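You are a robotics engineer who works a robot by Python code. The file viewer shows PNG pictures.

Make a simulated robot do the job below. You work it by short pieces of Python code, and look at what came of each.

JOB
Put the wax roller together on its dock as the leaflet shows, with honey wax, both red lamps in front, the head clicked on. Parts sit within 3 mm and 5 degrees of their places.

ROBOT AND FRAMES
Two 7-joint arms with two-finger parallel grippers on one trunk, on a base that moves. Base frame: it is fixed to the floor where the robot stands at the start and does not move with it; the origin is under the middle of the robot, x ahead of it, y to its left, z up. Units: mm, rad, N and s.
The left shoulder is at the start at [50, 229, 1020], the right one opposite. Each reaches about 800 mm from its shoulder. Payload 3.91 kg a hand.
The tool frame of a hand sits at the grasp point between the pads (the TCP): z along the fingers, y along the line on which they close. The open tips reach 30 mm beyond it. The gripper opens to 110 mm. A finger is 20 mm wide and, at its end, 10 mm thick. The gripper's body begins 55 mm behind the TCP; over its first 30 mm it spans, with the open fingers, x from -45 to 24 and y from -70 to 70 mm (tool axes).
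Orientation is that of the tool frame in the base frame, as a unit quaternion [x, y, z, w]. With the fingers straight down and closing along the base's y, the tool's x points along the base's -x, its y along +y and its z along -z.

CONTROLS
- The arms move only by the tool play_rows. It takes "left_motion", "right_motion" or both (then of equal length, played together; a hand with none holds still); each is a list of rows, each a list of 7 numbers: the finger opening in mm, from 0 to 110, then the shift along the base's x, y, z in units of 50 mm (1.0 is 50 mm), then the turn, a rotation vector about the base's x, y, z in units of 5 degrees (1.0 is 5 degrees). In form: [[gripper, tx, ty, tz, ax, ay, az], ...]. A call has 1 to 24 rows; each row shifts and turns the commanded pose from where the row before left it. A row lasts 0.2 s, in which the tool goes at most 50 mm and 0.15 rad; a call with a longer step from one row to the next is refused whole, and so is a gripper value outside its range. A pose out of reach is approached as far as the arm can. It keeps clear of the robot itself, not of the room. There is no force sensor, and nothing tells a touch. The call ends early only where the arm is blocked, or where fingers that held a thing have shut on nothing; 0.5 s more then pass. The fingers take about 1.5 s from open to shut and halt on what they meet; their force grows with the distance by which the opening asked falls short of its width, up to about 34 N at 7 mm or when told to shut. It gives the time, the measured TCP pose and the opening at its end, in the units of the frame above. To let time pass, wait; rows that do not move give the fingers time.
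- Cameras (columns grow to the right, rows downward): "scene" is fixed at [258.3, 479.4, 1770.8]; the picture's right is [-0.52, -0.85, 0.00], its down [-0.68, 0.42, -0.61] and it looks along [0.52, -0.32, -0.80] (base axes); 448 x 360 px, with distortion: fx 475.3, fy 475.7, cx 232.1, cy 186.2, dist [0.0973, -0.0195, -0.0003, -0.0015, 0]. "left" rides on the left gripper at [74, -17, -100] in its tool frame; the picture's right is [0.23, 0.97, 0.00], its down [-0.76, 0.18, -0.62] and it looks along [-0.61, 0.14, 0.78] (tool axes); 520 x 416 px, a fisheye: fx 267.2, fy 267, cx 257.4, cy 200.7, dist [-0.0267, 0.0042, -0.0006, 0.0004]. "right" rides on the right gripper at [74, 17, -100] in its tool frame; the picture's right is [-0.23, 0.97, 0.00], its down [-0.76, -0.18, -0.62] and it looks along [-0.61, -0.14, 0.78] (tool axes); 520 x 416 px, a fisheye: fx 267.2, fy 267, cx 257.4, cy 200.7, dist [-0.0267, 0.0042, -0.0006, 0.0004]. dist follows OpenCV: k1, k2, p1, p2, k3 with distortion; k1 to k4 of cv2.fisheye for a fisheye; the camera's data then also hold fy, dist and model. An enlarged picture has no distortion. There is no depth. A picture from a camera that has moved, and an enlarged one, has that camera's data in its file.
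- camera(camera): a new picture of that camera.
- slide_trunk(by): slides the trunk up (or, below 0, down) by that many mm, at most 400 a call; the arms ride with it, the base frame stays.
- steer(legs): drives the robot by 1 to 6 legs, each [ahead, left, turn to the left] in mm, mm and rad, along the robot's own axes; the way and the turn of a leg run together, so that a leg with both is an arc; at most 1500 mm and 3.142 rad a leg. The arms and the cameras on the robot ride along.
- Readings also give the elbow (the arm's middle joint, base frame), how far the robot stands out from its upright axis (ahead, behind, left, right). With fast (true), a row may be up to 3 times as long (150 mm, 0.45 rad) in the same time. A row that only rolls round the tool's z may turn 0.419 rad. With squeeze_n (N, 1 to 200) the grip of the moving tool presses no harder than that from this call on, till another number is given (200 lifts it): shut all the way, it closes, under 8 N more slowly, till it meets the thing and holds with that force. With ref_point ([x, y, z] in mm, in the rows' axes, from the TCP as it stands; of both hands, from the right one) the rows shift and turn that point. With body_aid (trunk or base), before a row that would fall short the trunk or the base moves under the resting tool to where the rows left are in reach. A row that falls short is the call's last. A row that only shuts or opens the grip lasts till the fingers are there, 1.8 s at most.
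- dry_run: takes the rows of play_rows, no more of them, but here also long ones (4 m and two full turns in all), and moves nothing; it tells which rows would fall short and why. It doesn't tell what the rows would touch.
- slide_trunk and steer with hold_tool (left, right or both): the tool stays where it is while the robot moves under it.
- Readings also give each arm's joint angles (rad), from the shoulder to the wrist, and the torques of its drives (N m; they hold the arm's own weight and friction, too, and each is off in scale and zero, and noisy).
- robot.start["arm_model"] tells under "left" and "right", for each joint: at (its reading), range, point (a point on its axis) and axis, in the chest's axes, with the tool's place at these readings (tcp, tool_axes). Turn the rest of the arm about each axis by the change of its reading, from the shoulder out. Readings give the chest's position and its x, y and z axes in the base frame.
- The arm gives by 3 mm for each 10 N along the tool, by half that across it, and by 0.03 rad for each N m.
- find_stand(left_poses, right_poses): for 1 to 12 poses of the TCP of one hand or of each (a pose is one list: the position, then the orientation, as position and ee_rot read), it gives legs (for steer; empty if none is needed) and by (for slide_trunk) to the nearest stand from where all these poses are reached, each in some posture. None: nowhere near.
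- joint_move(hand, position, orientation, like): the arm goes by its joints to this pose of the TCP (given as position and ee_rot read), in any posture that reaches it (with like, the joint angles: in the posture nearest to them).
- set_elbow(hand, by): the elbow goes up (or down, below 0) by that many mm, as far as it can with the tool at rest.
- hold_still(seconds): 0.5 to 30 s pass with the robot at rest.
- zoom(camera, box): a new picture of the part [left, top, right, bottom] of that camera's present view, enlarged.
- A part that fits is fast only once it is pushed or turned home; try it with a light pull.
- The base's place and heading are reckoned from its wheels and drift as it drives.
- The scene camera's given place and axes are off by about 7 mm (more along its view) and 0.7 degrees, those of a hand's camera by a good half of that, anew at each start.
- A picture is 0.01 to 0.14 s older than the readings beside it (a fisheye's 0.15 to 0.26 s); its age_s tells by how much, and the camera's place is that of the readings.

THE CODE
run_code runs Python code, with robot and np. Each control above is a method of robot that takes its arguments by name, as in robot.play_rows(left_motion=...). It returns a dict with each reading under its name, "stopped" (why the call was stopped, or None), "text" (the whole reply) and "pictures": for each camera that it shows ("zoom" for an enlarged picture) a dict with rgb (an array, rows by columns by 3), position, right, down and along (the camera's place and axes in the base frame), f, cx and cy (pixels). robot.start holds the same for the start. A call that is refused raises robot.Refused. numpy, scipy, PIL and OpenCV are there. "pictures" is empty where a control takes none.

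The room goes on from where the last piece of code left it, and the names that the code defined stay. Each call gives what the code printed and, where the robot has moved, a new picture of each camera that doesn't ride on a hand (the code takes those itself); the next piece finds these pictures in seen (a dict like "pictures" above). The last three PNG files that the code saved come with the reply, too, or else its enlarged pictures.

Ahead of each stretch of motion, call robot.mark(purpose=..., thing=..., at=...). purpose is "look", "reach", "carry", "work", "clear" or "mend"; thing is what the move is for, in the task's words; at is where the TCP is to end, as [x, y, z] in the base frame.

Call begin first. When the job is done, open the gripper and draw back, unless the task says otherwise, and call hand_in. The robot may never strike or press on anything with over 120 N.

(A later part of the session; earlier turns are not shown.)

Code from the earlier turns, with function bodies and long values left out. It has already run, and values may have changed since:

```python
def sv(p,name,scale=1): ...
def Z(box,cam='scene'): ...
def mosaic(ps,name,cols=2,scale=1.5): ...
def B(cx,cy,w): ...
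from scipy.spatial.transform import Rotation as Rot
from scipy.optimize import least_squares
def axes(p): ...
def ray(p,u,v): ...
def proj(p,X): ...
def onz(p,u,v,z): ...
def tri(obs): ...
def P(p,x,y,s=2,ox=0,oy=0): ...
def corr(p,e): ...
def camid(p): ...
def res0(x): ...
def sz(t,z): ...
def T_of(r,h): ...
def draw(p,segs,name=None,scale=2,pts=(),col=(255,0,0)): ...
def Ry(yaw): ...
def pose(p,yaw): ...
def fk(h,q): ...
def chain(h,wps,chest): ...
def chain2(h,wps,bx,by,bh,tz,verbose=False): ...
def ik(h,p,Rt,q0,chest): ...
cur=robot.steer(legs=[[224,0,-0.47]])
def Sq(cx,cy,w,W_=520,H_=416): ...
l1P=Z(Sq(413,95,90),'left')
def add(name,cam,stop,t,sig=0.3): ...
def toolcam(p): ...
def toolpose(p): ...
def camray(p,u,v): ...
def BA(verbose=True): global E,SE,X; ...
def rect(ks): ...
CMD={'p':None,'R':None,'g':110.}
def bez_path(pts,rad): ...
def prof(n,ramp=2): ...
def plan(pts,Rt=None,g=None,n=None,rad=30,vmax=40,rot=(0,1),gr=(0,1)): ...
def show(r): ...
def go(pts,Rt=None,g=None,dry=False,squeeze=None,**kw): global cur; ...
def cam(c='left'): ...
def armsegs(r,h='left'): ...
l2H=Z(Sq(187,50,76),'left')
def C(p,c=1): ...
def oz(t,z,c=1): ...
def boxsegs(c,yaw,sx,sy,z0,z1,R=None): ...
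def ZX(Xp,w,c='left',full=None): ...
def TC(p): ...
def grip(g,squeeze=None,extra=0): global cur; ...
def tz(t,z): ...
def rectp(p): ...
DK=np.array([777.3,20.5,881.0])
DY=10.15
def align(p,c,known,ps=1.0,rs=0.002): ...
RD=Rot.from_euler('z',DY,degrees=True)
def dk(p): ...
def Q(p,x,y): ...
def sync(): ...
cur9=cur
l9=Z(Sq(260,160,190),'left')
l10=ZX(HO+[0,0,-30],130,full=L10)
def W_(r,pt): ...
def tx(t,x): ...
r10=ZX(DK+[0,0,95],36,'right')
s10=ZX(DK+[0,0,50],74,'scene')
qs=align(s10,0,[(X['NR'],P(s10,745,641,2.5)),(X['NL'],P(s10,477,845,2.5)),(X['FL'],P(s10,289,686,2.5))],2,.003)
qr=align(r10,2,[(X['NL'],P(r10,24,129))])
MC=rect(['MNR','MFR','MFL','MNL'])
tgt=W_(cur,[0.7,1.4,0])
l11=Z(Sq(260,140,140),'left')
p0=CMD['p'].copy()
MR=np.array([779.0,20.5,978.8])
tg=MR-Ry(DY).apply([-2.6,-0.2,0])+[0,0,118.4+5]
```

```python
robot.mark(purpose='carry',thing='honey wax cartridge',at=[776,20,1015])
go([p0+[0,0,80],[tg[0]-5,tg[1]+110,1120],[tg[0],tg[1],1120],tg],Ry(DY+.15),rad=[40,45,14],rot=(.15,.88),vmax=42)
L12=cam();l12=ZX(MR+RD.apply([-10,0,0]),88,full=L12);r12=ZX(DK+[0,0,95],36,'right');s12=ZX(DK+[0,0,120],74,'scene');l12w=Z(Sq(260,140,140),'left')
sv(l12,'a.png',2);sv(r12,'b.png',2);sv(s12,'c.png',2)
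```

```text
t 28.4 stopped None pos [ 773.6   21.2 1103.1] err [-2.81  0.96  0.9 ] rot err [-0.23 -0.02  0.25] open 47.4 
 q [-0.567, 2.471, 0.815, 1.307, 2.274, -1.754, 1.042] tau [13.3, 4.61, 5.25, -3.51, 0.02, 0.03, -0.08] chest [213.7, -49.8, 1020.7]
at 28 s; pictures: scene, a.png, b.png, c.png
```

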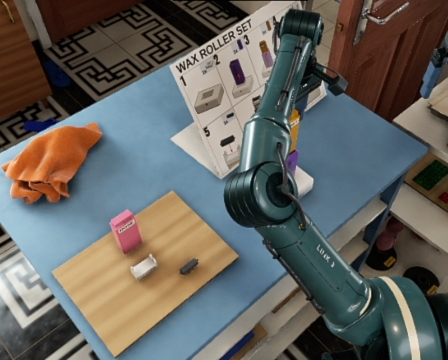

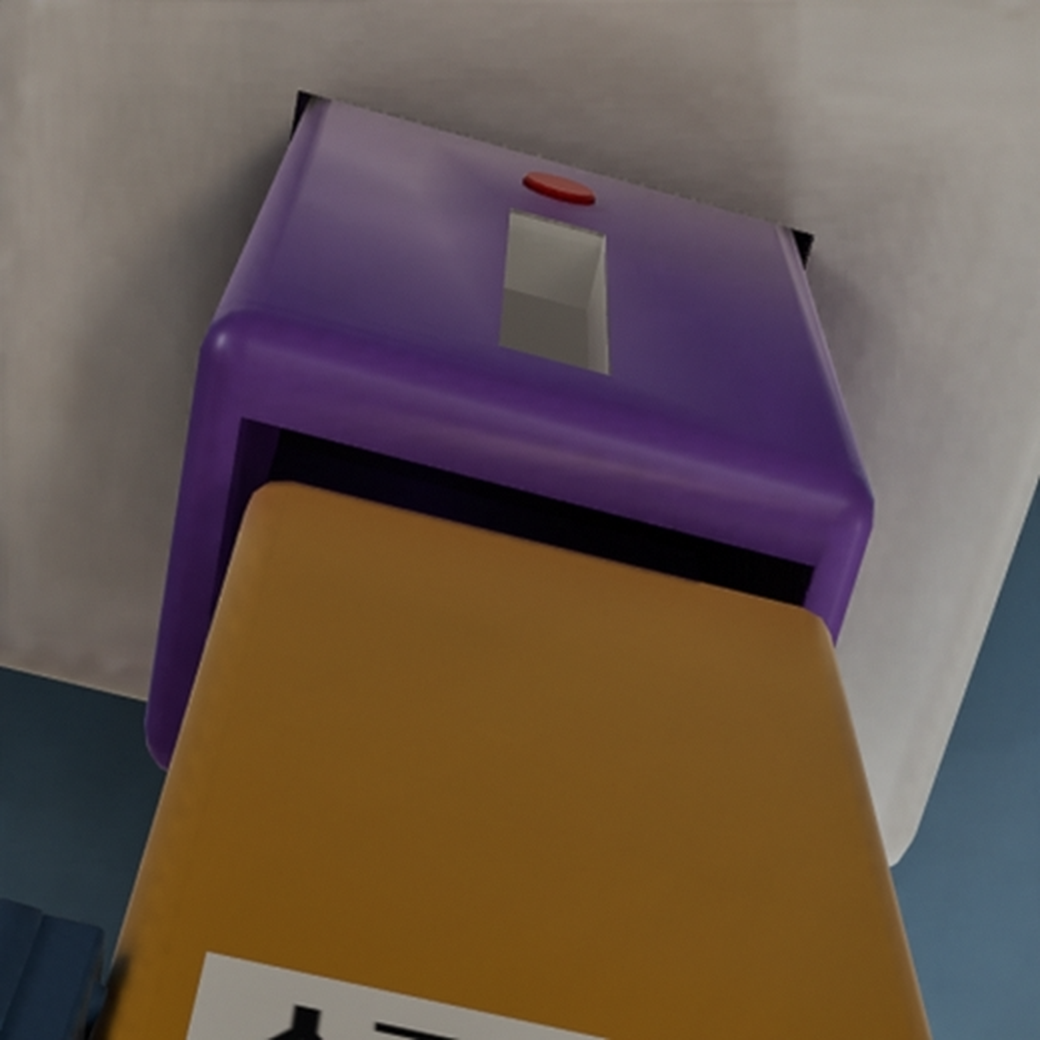

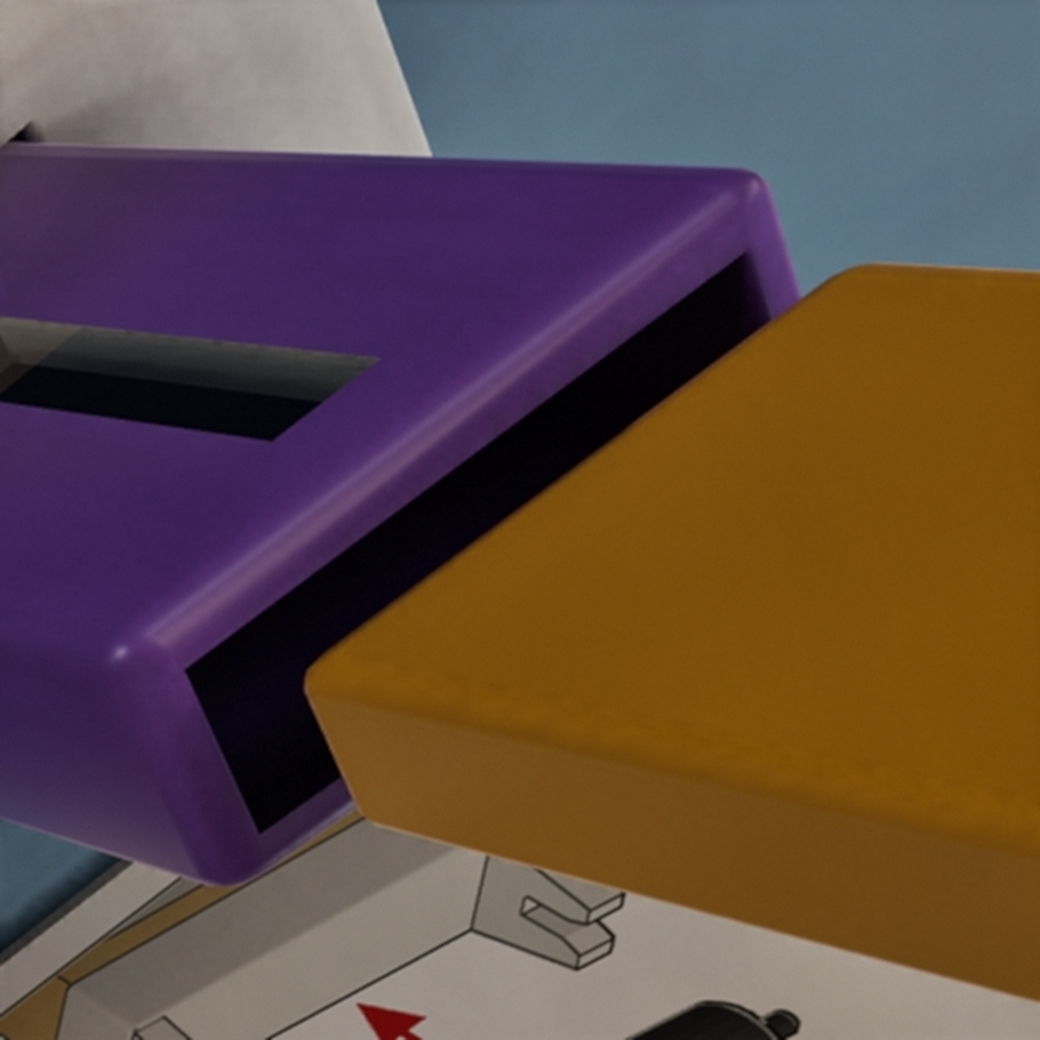

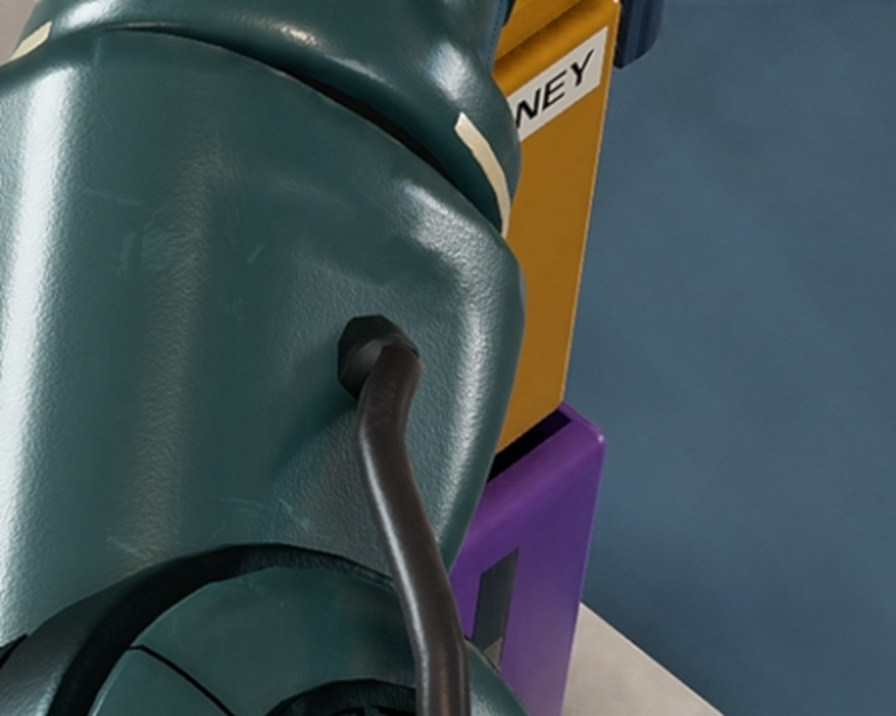

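```python
ql=align(l12,1,[(X['NR'],P(l12,298,91)),(X['NL'],P(l12,815,235)),(X['MNR'],P(l12,242,417)),(X['MNL'],P(l12,816,567))])
qr=align(r12,2,[(X['NL'],P(r12,28,122)),(X['MNR'],P(r12,185,670)),(X['MFR'],P(r12,260,834)),(X['MNL'],P(r12,745,251))])
qs=align(s12,0,[(X['MNR'],P(s12,572,421))],2,.003)
def sdf(p,h,r):
    q=np.abs(p)-(np.array(h)-r);return np.linalg.norm(np.maximum(q,0),axis=-1)+np.minimum(q.max(-1),0)-r
def fitbox(sil,c0,size,r,free=(0.5,0.5,0.5),tilt=0.01):
    rs=[ray(*t) for t in sil]
    def f(x):
        R=RD*Rot.from_rotvec(x[3:6]);c=MC+RD.apply(x[:3]);out=[]
        h=np.array([size[0]+x[6],size[1]+x[7],size[2]])/2
        for o,d in rs:
            t0=(c-o)@d;pts=R.inv().apply(o+np.outer(t0+np.linspace(-130,60,1900),d)-c)-[0,0,h[2]]
            out.append(sdf(pts,h,r+x[8]).min()/0.15)
        f.o=np.array(out)*.15
        return np.r_[out,x[3:5]/tilt,x[5]/0.02,x[6:9]/np.array(free)]
    s=least_squares(f,np.r_[c0,np.zeros(6)],x_scale=[1,1,1,.01,.01,.01,1,1,1],diff_step=None);f(s.x)
    print('bottom centre',s.x[:3],'rot',np.degrees(s.x[3:6]),'dsize',s.x[6:],'res',f.o);return s.x
sil=[P(ql,*xy) for xy in [(300,484),(800,606),(247,505),(122,945),(835,650),(930,1030)]]+[P(qr,*xy) for xy in [(325,655),(830,278),(307,698),(353,800),(390,826),(1030,998),(890,263),(1030,269)]]+[P(qs,*xy) for xy in [(565,390),(610,90),(505,449),(555,410)]]
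x=fitbox(sil,[0,0,6],(22,46,105),2)
```

```text
align 1 [ 0.27  1.37 -1.74] [-0.18 -0.    0.06] 7.7
align 2 [-0.35  0.09  0.44] [-0.05 -0.03  0.04] 0.8
align 0 [ 0.78 -0.59 -0.15] [ 0.08  0.11 -0.  ] 0.4
bottom centre [-1.51  1.16  9.73] rot [-0.44  0.15 -0.63] dsize [-0.26 -0.   -3.28] res [-0.84 -0.18  0.17 -0.07  0.02 -0.01 -0.87 -0.35 -0.1  -0.31  0.1   0.05
  0.07  0.17 -0.24 -0.12  1.28  0.95]
at 28 s; pictures: none, as the robot has not moved
```

```python
def mc(p): return RD.inv().apply(np.array(p)-MC)
for z in (6,8,10):
    print(z,'front L',[mc(onz(*t,MC[2]+z))[:2] for t in sil[0:2]],'R',[mc(onz(*t,MC[2]+z))[:2] for t in sil[6:8]],'S',[mc(onz(*t,MC[2]+z))[:2] for t in sil[16:18]],'side',[mc(onz(*t,MC[2]+z))[:2] for t in sil[8:10]])
A=[];b=[]
for t in sil[2:6]+sil[10:16]:
    o,d=ray(*t);o=mc(o);d=RD.inv().apply(d);n=np.array([-d[1],d[0]]);n/=np.linalg.norm(n);h=n@o[:2]
    if h<0:n=-n;h=-h
    zz=o[2]-d[2]*(o[:2]@d[:2])/(d[:2]@d[:2])
    print(n,round(h,2),'excess',round(h-(abs(n)@[9,21]+2),2),'z',round(zz))
```

```text
6 front L [array([-10.36, -18.7 ]), array([-10.86,  22.87])] R [array([ -7.71, -17.12]), array([-8.47, 25.45])] S [array([-12.37,  -6.53]), array([-11.94, -19.99])] side [array([ -4.41, -19.66]), array([ 11.  , -19.54])]
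8 front L [array([-10.95, -18.65]), array([-11.43,  22.55])] R [array([ -9.37, -18.12]), array([-10.13,  24.16])] S [array([-13.44,  -5.14]), array([-13.02, -18.56])] side [array([ -6.1 , -20.65]), array([  9.21, -20.53])]
10 front L [array([-11.53, -18.59]), array([-12.01,  22.22])] R [array([-11.03, -19.12]), array([-11.79,  22.88])] S [array([-14.52,  -3.74]), array([-14.1 , -17.13])] side [array([ -7.78, -21.63]), array([  7.43, -21.51])]
[-0.15 -0.99] 23.45 excess -0.66 z -8
[-0.14 -0.99] 22.46 excess -1.57 z 78
[-0.51  0.86] 27.14 excess 2.49 z 25
[-0.52  0.86] 27.41 excess 2.78 z 89
[ 0.48 -0.88] 23.74 excess -1.01 z 12
[ 0.48 -0.88] 23.33 excess -1.41 z 77
[-0.62  0.79] 26.69 excess 2.61 z 19
[-0.62  0.79] 26.87 excess 2.8 z 31
[-0.8 -0.6] 22.77 excess 0.96 z 21
[-0.8 -0.6] 22.43 excess 0.61 z 97
at 28 s; pictures: none, as the robot has not moved
```

```python
d=RD.apply([0.4,-1.6,0]);p0=CMD['p'].copy()
go([p0+d+[0,0,-3],p0+d+[0,0,-14]],Rot.from_rotvec(np.radians([0.2,0,-0.5]))*CMD['R'],rad=1,n=5,rot=(0,.4))
L13=cam();l13=ZX(MR+RD.apply([-10,0,0]),88,full=L13);r13=ZX(DK+[0,0,95],36,'right')
sv(l13,'a.png',1.5);sv(r13,'b.png',1.5)
```

```text
t 29.8 stopped None pos [ 776.3   19.6 1088.1] err [-0.78  0.87 -0.1 ] rot err [-0.08 -0.1   0.18] open 47.4 
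 q [-0.581, 2.464, 0.805, 1.333, 2.262, -1.721, 1.042] tau [13.02, 5.05, 5.1, -3.54, -0.24, -0.07, 0.02] chest [213.6, -49.9, 1020.7]
at 30 s; pictures: scene, a.png, b.png
```

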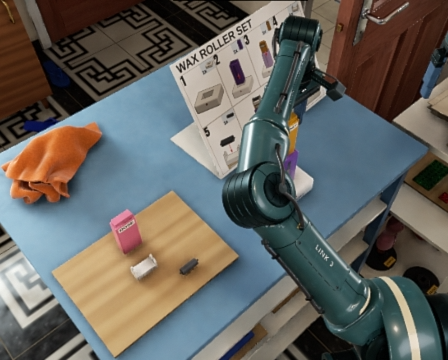

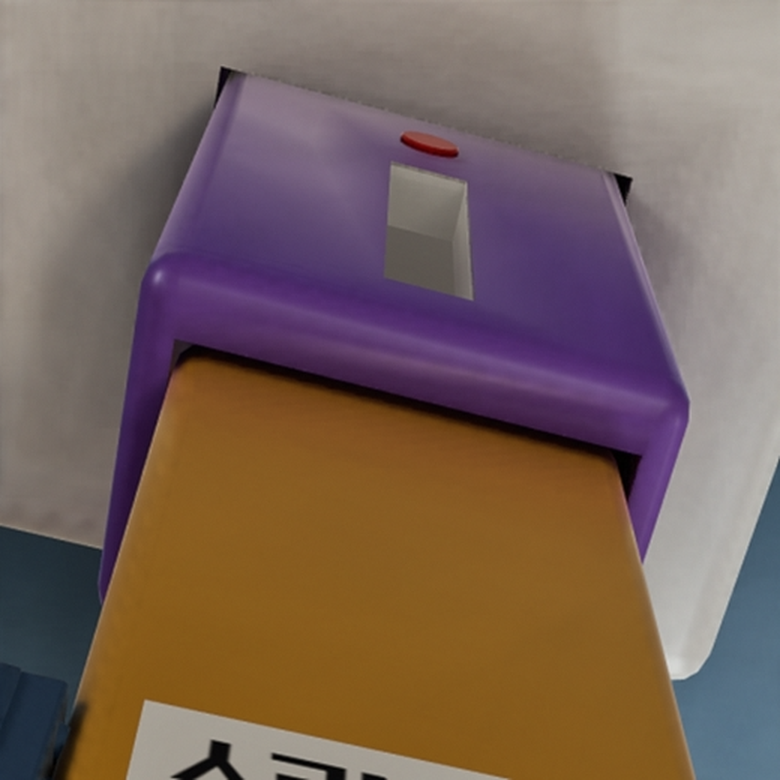

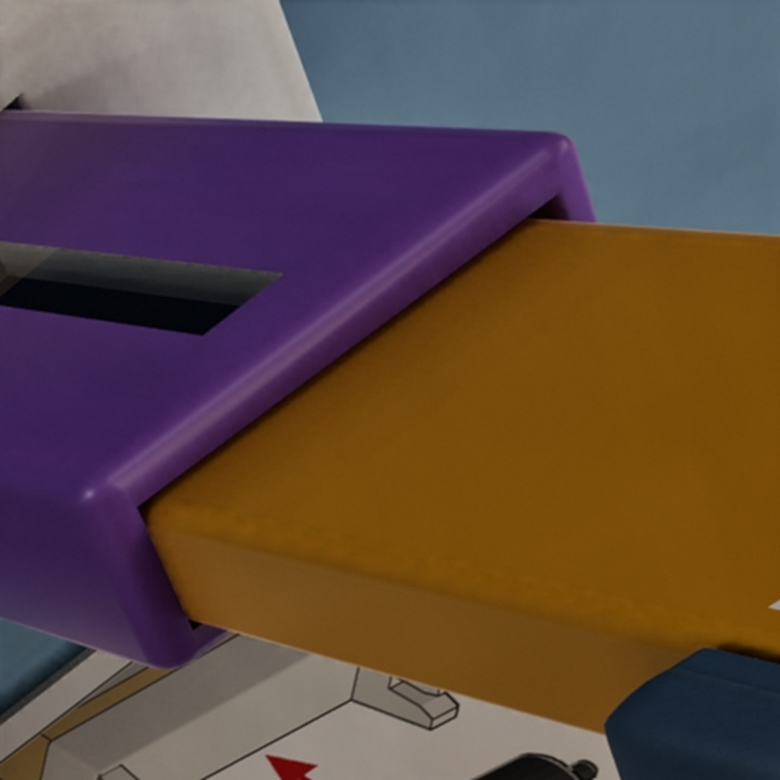

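```python
p0=CMD['p'].copy();d=RD.apply([-0.7,0.4,0])
go([p0+d+[0,0,-10],[p0[0]+d[0],p0[1]+d[1],1011.5]],rad=3,n=9)
l14=Z(Sq(260,170,190),'left');r14=ZX(DK+[0,0,110],40,'right');l14w=Z(Sq(260,140,140),'left')
sv(l14w,'a.png',2);sv(r14,'b.png',2)
```

```text
t 31.7 stopped None pos [ 774.3   19.  1012.3] err [-2.02 -0.    0.8 ] rot err [ 0.05 -0.21  0.18] open 47.4 
 q [-0.63, 2.384, 0.747, 1.532, 2.194, -1.541, 1.114] tau [11.55, 4.62, 5.16, -2.75, -0.12, 0.03, 0.01] chest [213.6, -50.0, 1020.7]
at 32 s; pictures: scene, a.png, b.png
```

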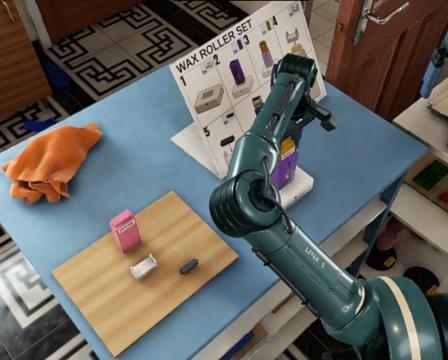

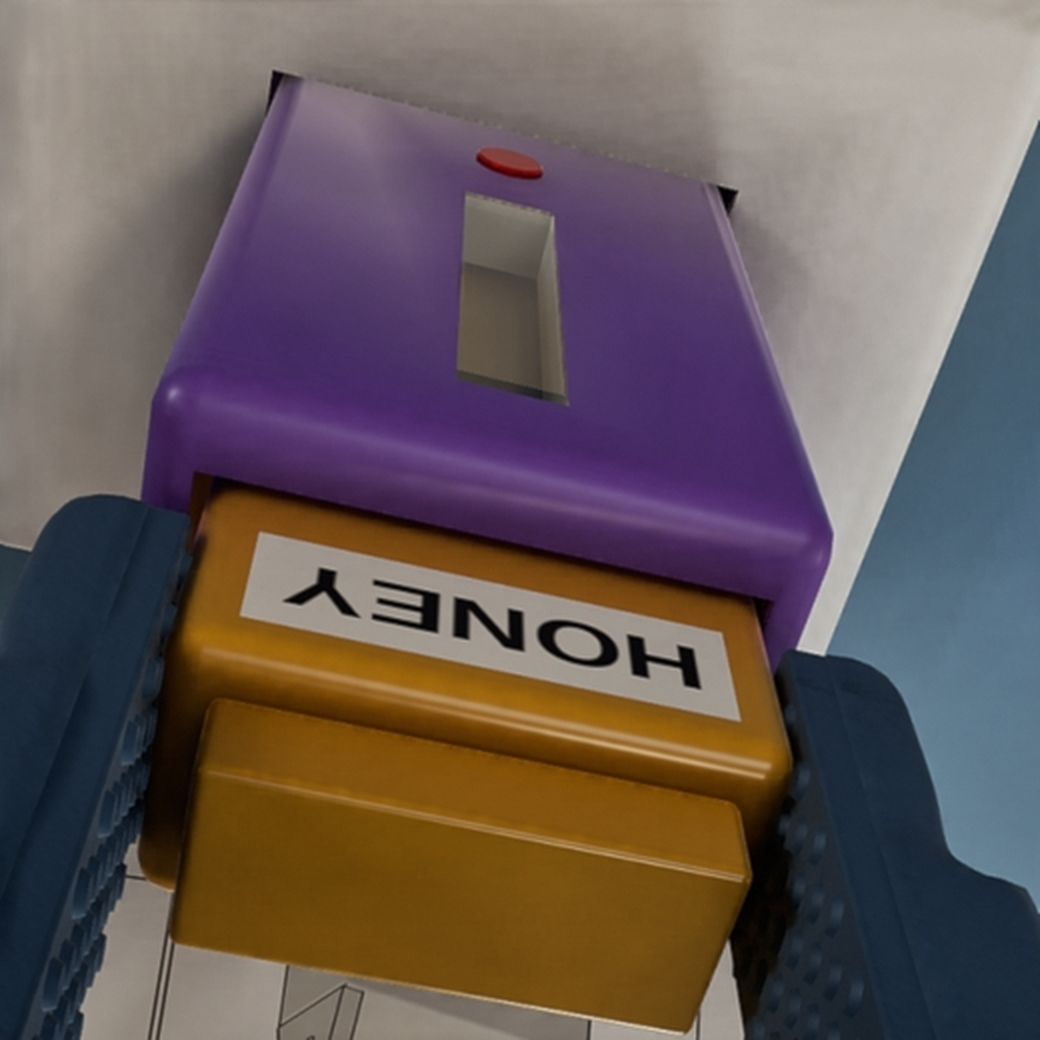

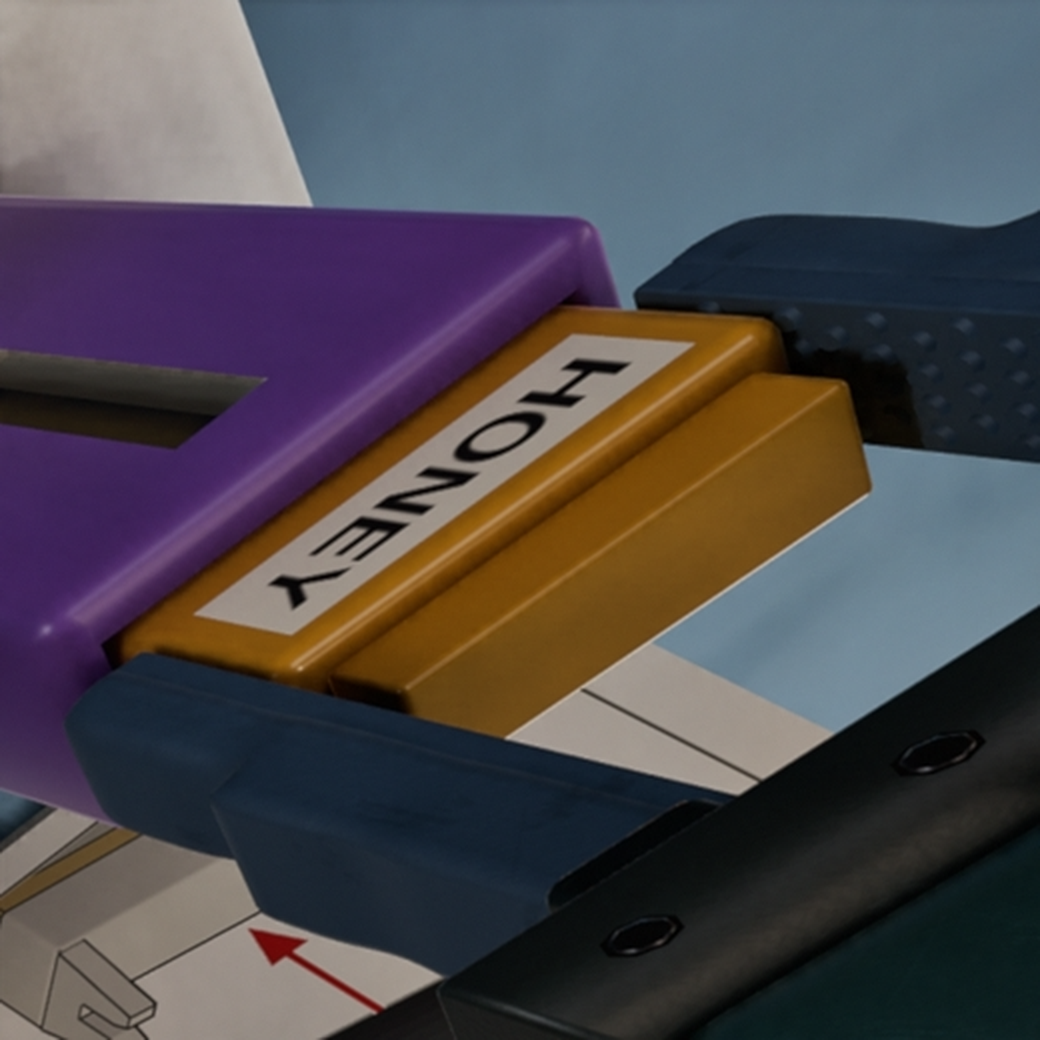

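```python
dFR=oz(P(l2H,818,676),862.7);a=X['dFL']-dFR;HDY=np.degrees(np.arctan2(a[1],a[0]))-90
HD=(X['dNL']+dFR)/2;print(dFR,np.linalg.norm(a),HDY,HD)
RH=Rot.from_euler('z',HDY,degrees=True)
def hd(p): return RH.inv().apply(np.array(p)-HD)
print('outer',[hd(oz(P(l2H,*xy),z)) for xy,z in [((428,274),862.7),((474,274),847),((853,705),862.7),((869,683),847),((339,324),879.1),((381,362),879.1),((260,473),879.1),((302,511),879.1),((712,893),879.1),((683,862),879.1),((766,740),879.1),((795,769),879.1)]])
sRo=Z(B(125,230,74))
print('rose label',[hd(oz(P(l1P,*xy),z)) for xy,z in [((751,853),947.2),((991,775),947.2),((701,826),933.5),((930,752),933.5)]])
sv(Z(B(145,250,90)),'a.png',2)
```

```text
[767.47 368.01 862.7 ] 41.42957961577159 6.501489272038285 [753.25 386.97 862.8 ]
outer [array([11.98, 24.89, -0.1 ]), array([ 12.04,  25.02, -15.8 ]), array([ 12.47, -24.59,  -0.1 ]), array([ 12.23, -24.25, -15.8 ]), array([ 6.77, 25.13, 16.3 ]), array([ 7.02, 21.12, 16.3 ]), array([-7.79, 24.78, 16.3 ]), array([-7.68, 20.62, 16.3 ]), array([ -7.23, -24.91,  16.3 ]), array([ -6.97, -21.18,  16.3 ]), array([  7.46, -20.7 ,  16.3 ]), array([  7.46, -24.21,  16.3 ])]
rose label [array([ 59.59, -27.31,  84.4 ]), array([57.37, 10.94, 84.4 ]), array([ 59.37, -27.03,  70.7 ]), array([57.53, 11.21, 70.7 ])]
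at 32 s; pictures: a.png
```

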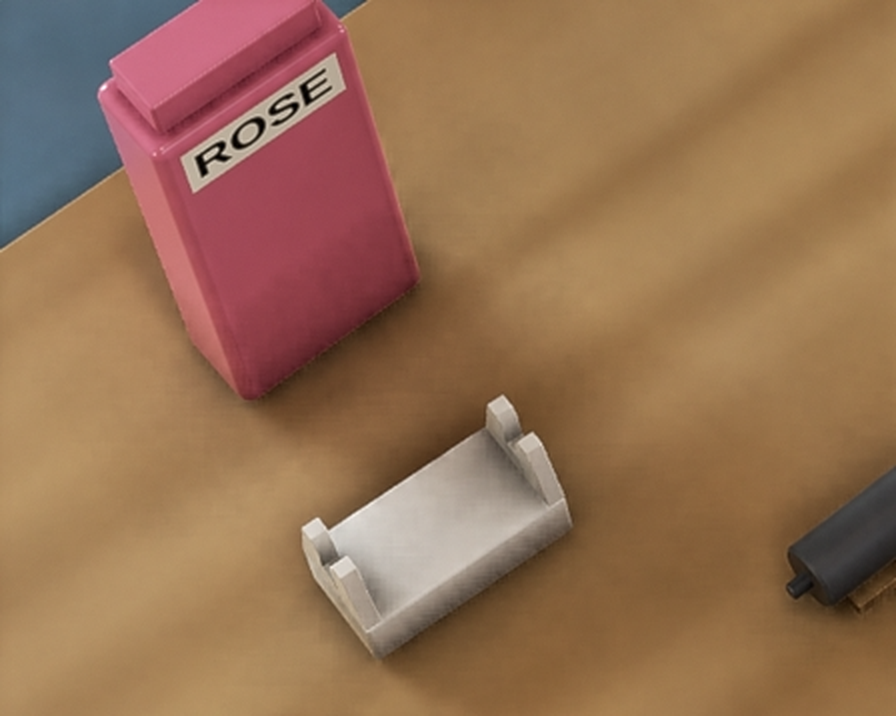

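```python
robot.mark(purpose='clear',thing='honey wax cartridge',at=[776,19,1060])
grip(64)
cur15=cur;l15=Z(Sq(260,140,140),'left')
p0=CMD['p'].copy();HDY=6.8
robot.mark(purpose='reach',thing='roller head',at=[753,387,880])
go([p0+[0,0,62],[HD[0]-4,HD[1],1045],[HD[0]-.5,HD[1],920]],Ry(HDY-.15),66,rad=[22,55],rot=(.15,.8),vmax=42)
L16=cam();l16=ZX(HD,100,full=L16);r16=ZX(DK+[0,0,115],36,'right');s16=ZX(DK+[0,0,70],74,'scene')
sv(l16,'a.png',2);sv(r16,'b.png',2);sv(s16,'c.png',2.5)
```

```text
t 32.3 stopped None pos [ 773.9   19.1 1012. ] err [-2.42  0.1   0.5 ] rot err [ 0.05 -0.21  0.18] open 64.2 
 q [-0.632, 2.382, 0.747, 1.536, 2.192, -1.538, 1.115] tau [12.35, 4.47, 5.84, -3.12, -0.06, 0.01, -0.03] chest [213.5, -50.0, 1020.7]
t 35.7 stopped None pos [753.4 385.8 919.2] err [ 0.65 -1.17 -0.8 ] rot err [ 0.    0.   -0.23] open 64.2 
 q [0.52, 1.948, -0.63, 1.489, 1.901, -1.522, 0.271] tau [4.85, 12.32, 6.37, -1.46, 0.04, -0.06, -0.01] chest [213.6, -50.0, 1020.5]
at 36 s; pictures: scene, a.png, b.png, c.png
```

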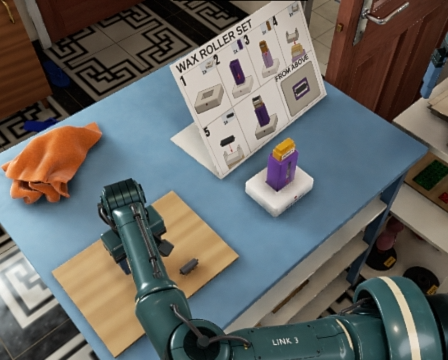

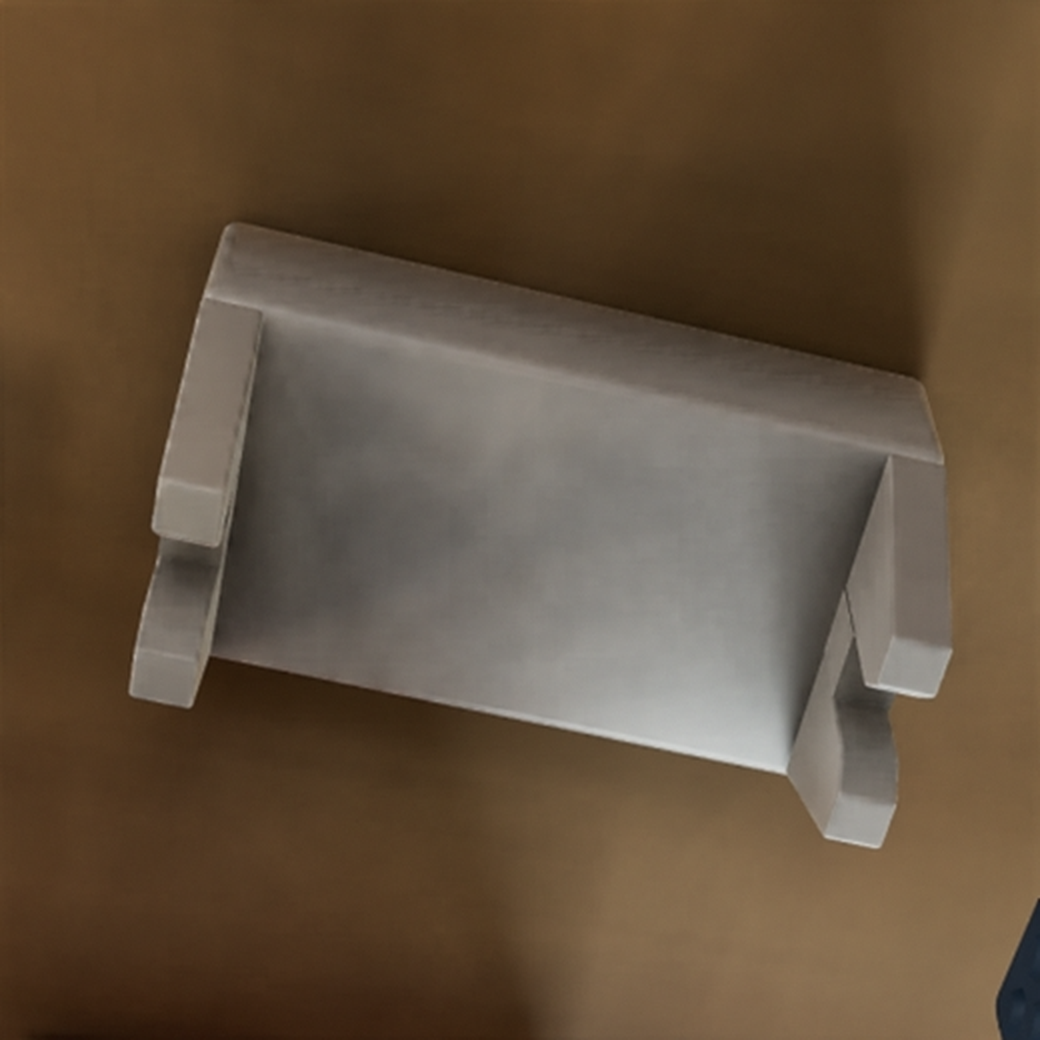

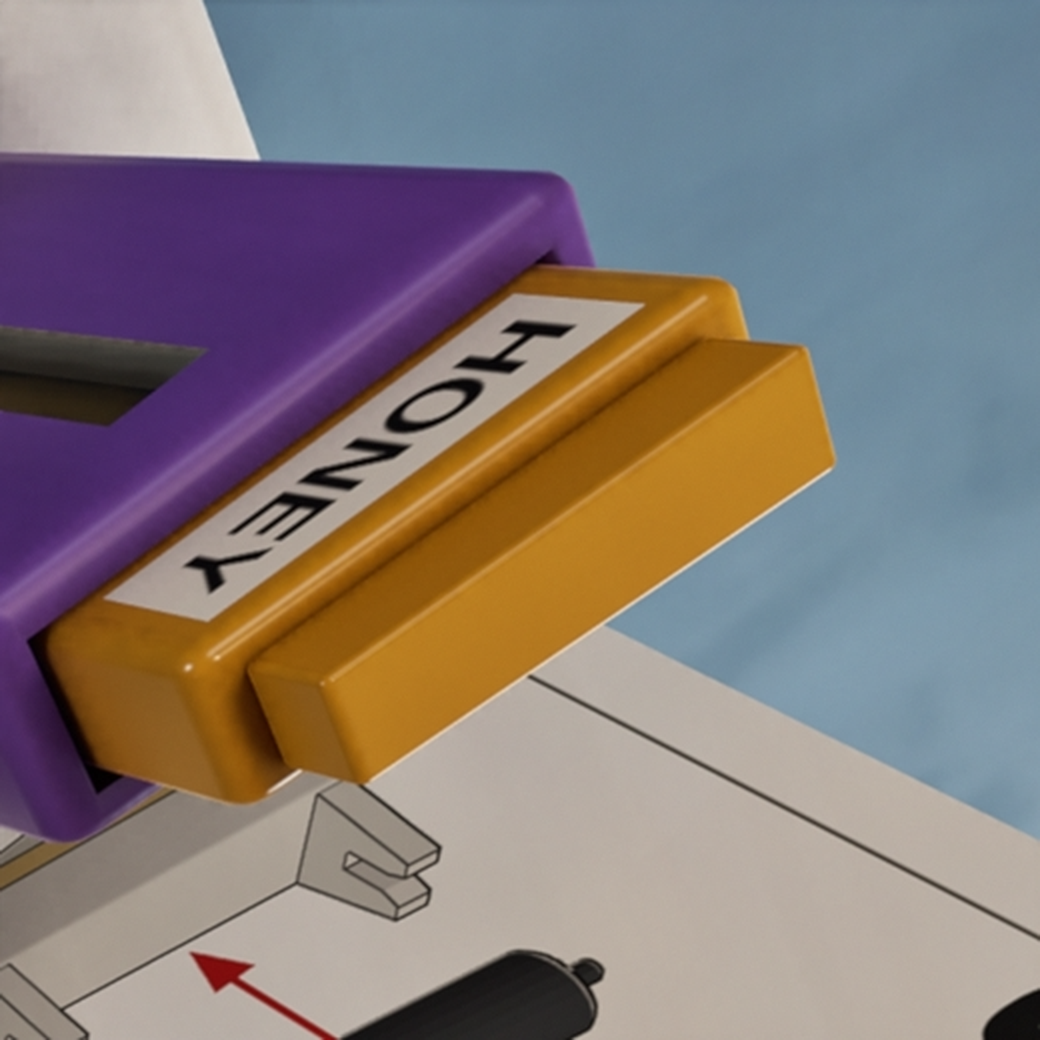

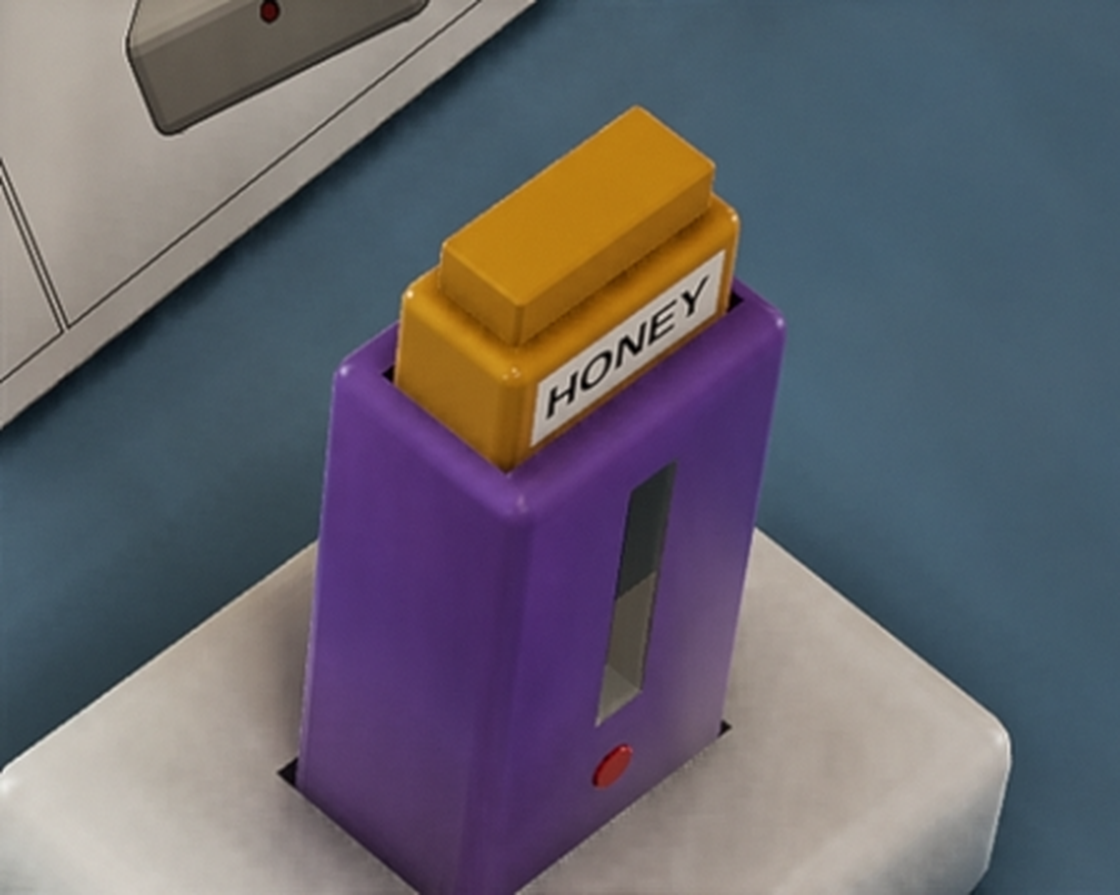

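```python
qs=align(s16,0,[(X['NR'],P(s16,733,728,2.5)),(X['FL'],P(s16,277,773,2.5)),(X['MNR'],P(s16,745,299,2.5)),(X['MFL'],P(s16,381,374,2.5))],2,.003)
qr=align(r16,2,[(X['MNR'],P(r16,25,640)),(X['MFR'],P(r16,99,795)),(X['MNL'],P(r16,553,248))])
for k,a,b in [('KNR',(716,163),(327,682)),('KFR',(637,104),(364,787)),('KFL',(439,245),(838,465)),('KNL',(520,306),(806,346)),('LTR',(725,249),(209,621)),('LTL',(539,384),(646,304)),('LBR',(717,312),(103,599)),('LBL',(531,448),(513,293))]:
    X[k],e=tri([P(qs,*a,2.5),P(qr,*b)]);print(k,mc(X[k]),e)
KC=rect(['KNR','KFR','KFL','KNL'])
for z in (55,56.4,58): c=rectp([tz(P(l16,*xy),z) for xy in [(211,656),(263,311),(890,455),(787,774)]])
for z in (39,40.1,41): c=rectp([tz(P(l16,*xy),z) for xy in [(128,697),(159,477),(953,649),(880,850)]])
print('bottom',[tz(P(l16,*xy),72.5) for xy in [(232,221),(921,380)]])
sv(l15,'a.png',2);sv(L16,'l.png',2)
```

```text
align 0 [ 0.89 -0.92  2.09] [ 0.06  0.11 -0.  ] 3.1
align 2 [ 0.51 -0.05  0.41] [-0.01 -0.02 -0.01] 1.6
KNR [ -8.02 -18.99  29.76] [0.03, 0.03]
KFR [  7.6 -19.1  29.4] [0.03, 0.03]
KFL [ 7.88 20.67 28.97] [0.12, 0.12]
KNL [-7.77 20.41 29.19] [0.22, 0.22]
LTR [-12.45 -18.24  15.78] [0.1, 0.1]
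LTL [-12.37  19.67  15.69] [0.12, 0.12]
LBR [-12.62 -18.43   2.07] [0.1, 0.1]
LBL [-12.42  19.68   1.66] [0.1, 0.1]
centre [ 776.43   20.87 1009.12] sides 15.64 39.6 angles 10.43 99.77
centre [ 1.25  0.96 55.  ] sides 23.54 39.91 angles -0.84 89.56
centre [ 0.62  1.11 56.4 ] sides 23.75 40.27 angles -0.84 89.56
centre [-0.1   1.27 58.  ] sides 24.0 40.69 angles -0.84 89.56
centre [ 1.22  0.82 39.  ] sides 14.25 47.39 angles -0.4 89.56
centre [ 0.67  0.95 40.1 ] sides 14.37 47.77 angles -0.4 89.56
centre [ 0.21  1.05 41.  ] sides 14.46 48.09 angles -0.4 89.56
bottom [array([ 11.8 , -22.68,  72.5 ]), array([12.23, 25.23, 72.5 ])]
at 36 s; pictures: a.png, l.png
```

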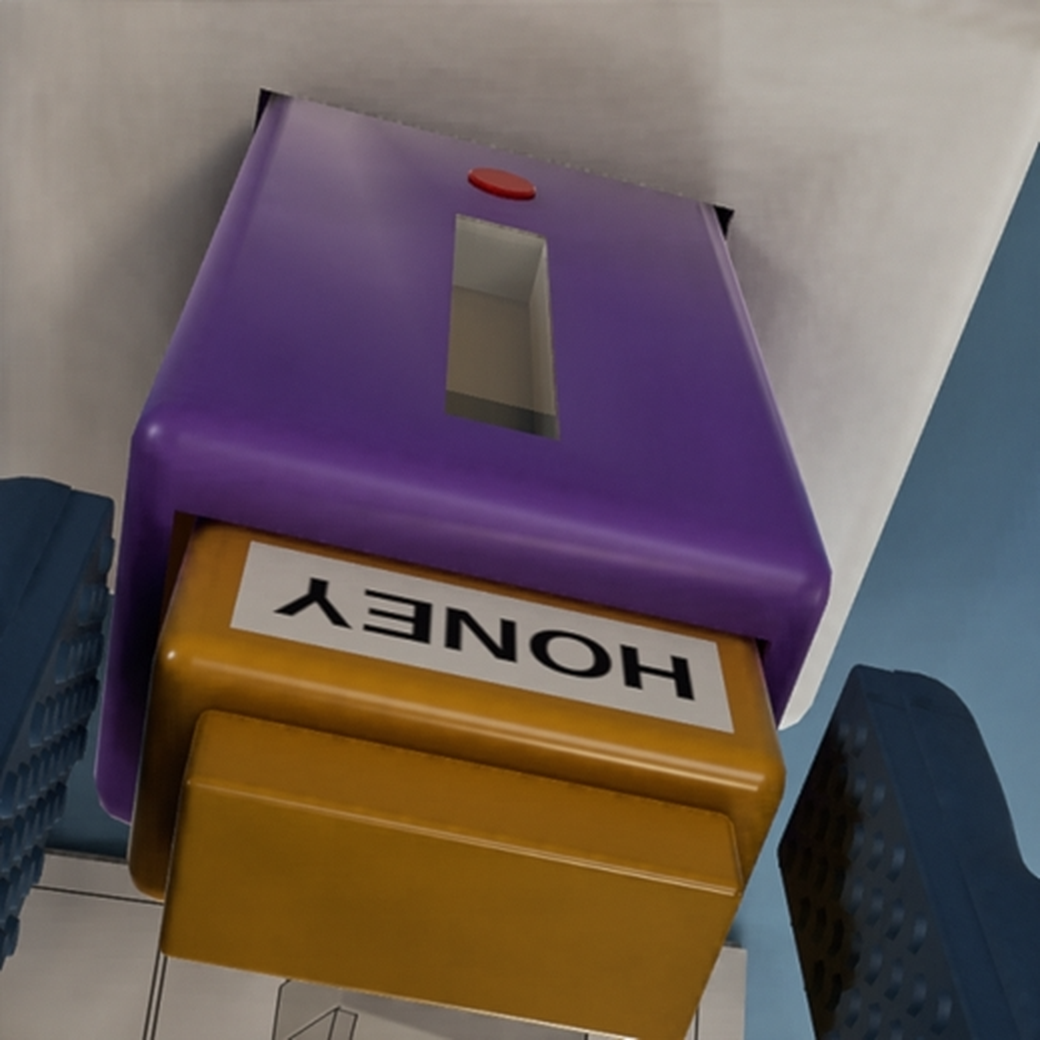

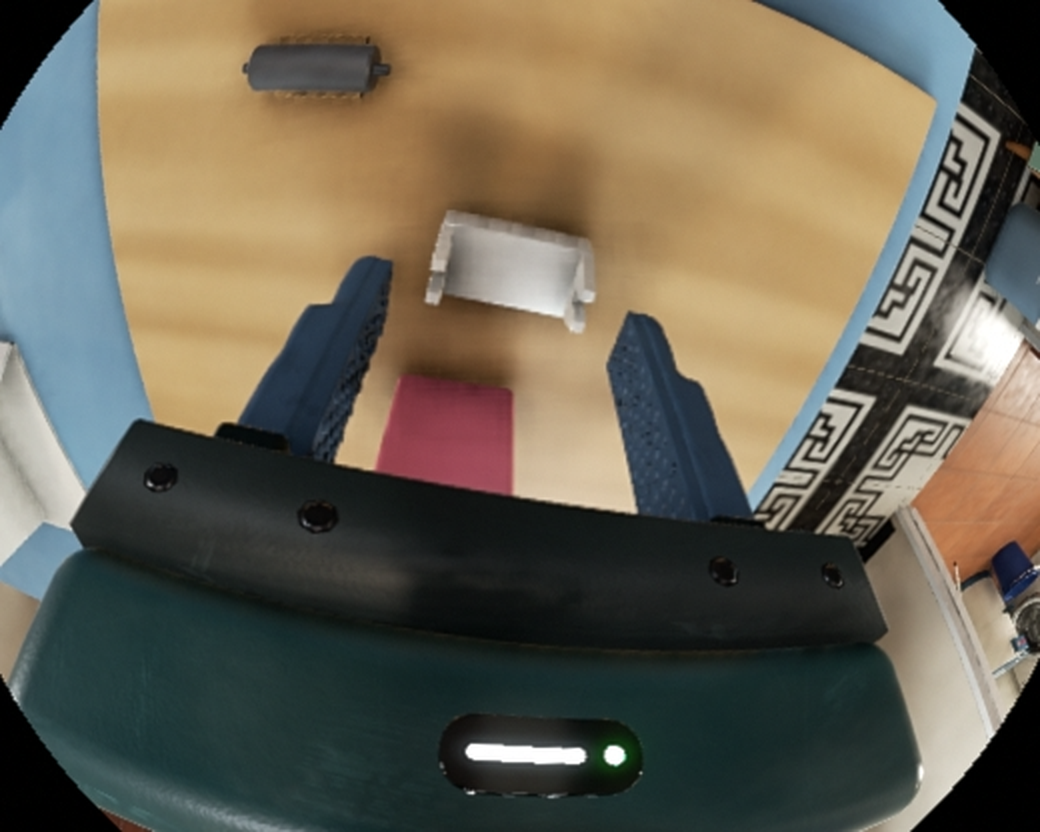

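```python
cur16=cur;l16R=Z(Sq(158,45,90),'left')
p0=CMD['p'].copy()
go([p0+[.4,.5,-15],p0+[.4,.5,-40]],Rot.from_euler('z',0.4,degrees=True)*CMD['R'],vmax=14,rad=5)
grip(35)
l17=Z(Sq(258,170,130),'left');sv(l17,'a.png',2);sv(l16R,'b.png',2)
```

```text
t 37.4 stopped None pos [753.5 387.3 880.1] err [ 0.35 -0.17  0.1 ] rot err [ 0.12 -0.11 -0.05] open 64.2 
 q [0.536, 1.929, -0.744, 1.517, 1.888, -1.415, 0.281] tau [3.66, 11.12, 6.76, -1.94, -0.15, -0.1, 0.01] chest [213.5, -50.0, 1020.5]
t 38.1 stopped None pos [753.8 387.1 880.1] err [ 0.65 -0.37  0.1 ] rot err [ 0.12 -0.11 -0.05] open 49.6 
 q [0.536, 1.927, -0.744, 1.517, 1.888, -1.415, 0.281] tau [4.43, 12.05, 6.75, -1.71, -0.06, -0.02, -0.04] chest [213.5, -50.0, 1020.5]
at 38 s; pictures: scene, a.png, b.png
```

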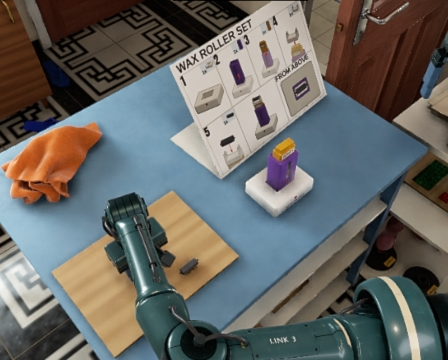

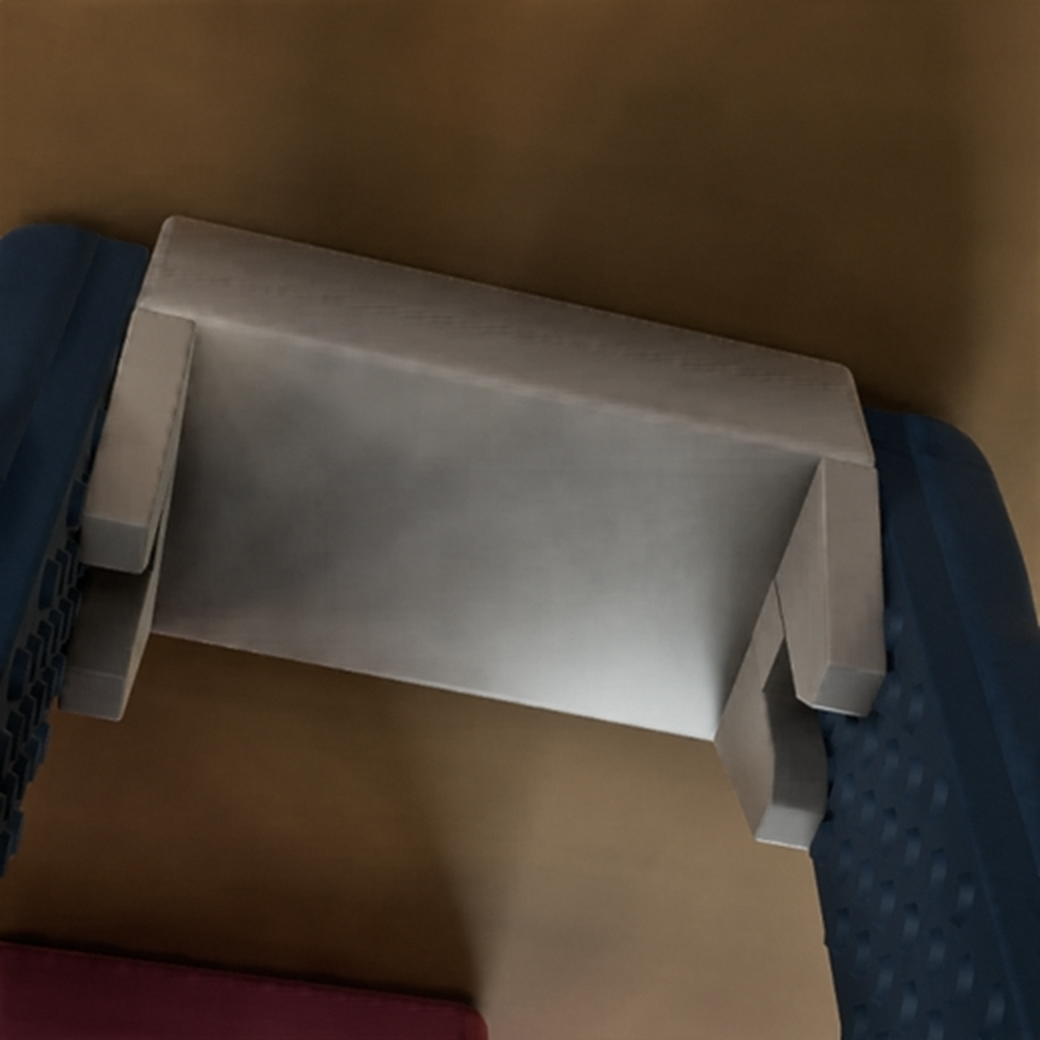

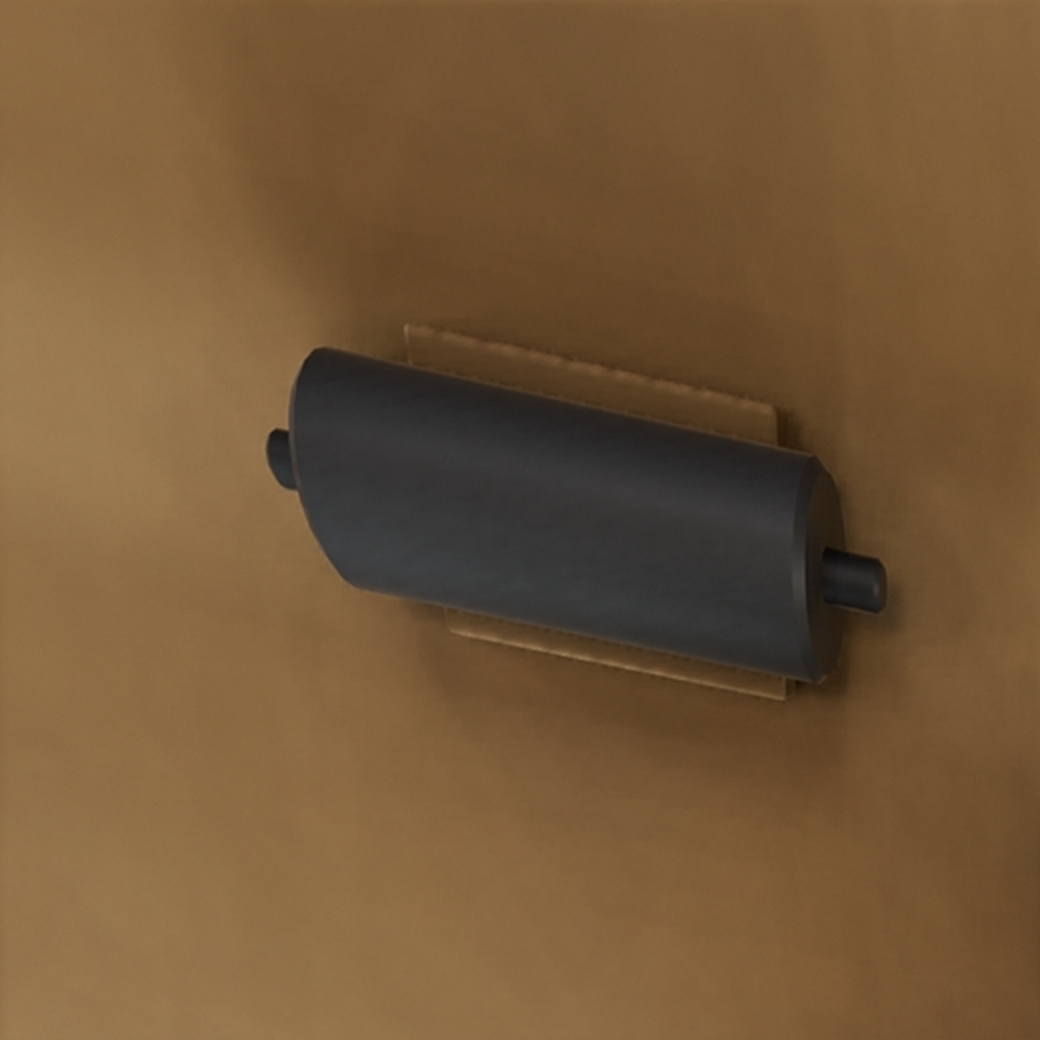

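```python
for z in (17.5,18.5,19.5): c=rectp([tz(P(l17,*xy),z) for xy in [(151,632),(195,321),(822,459),(715,741)]])
hc_t=rectp([tz(P(l17,*xy),19) for xy in [(151,632),(195,321),(822,459),(715,741)]])
kt=rectp([tz(P(l15,*xy),3.5) for xy in [(159,955),(187,776),(744,891),(685,1046)]]);KR=W_(cur15,kt);print(KR)
tg=KR-Ry(DY).apply([hc_t[0],hc_t[1],0])+[1.6,-0.3,38.5];p0=CMD['p'].copy()
robot.mark(purpose='carry',thing='roller head',at=[777,20,1034])
go([p0+[-3,0,100],[tg[0]-6,tg[1]+110,1068],[tg[0],tg[1],1068],tg],Ry(DY-.1),rad=[40,45,14],rot=(.2,.85),vmax=42)
l18=Z(Sq(258,150,130),'left');r18=ZX(DK+[0,0,130],36,'right');s18=ZX(DK+[0,0,120],74,'scene')
sv(l18,'a.png',2);sv(r18,'b.png',2);sv(s18,'c.png',2)
```

```text
centre [-0.9  -0.17 17.5 ] sides 24.17 41.36 angles -0.37 90.14
centre [-1.52 -0.05 18.5 ] sides 24.38 41.72 angles -0.37 90.14
centre [-2.14  0.08 19.5 ] sides 24.59 42.08 angles -0.37 90.14
centre [-1.83  0.02 19.  ] sides 24.48 41.9 angles -0.37 90.14
centre [-4.33 -0.34  3.5 ] sides 15.32 39.76 angles -0.4 89.86
[ 778.24   19.53 1008.52]
t 41.3 stopped None pos [ 775.6   19.6 1047.2] err [-2.44  0.7   0.18] rot err [-0.11 -0.01 -0.07] open 49.6 
 q [-0.604, 2.412, 0.771, 1.45, 2.231, -1.618, 1.08] tau [12.45, 4.56, 5.61, -3.04, -0.08, 0.05, -0.04] chest [214.3, -49.1, 1020.4]
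at 41 s; pictures: scene, a.png, b.png, c.png
```

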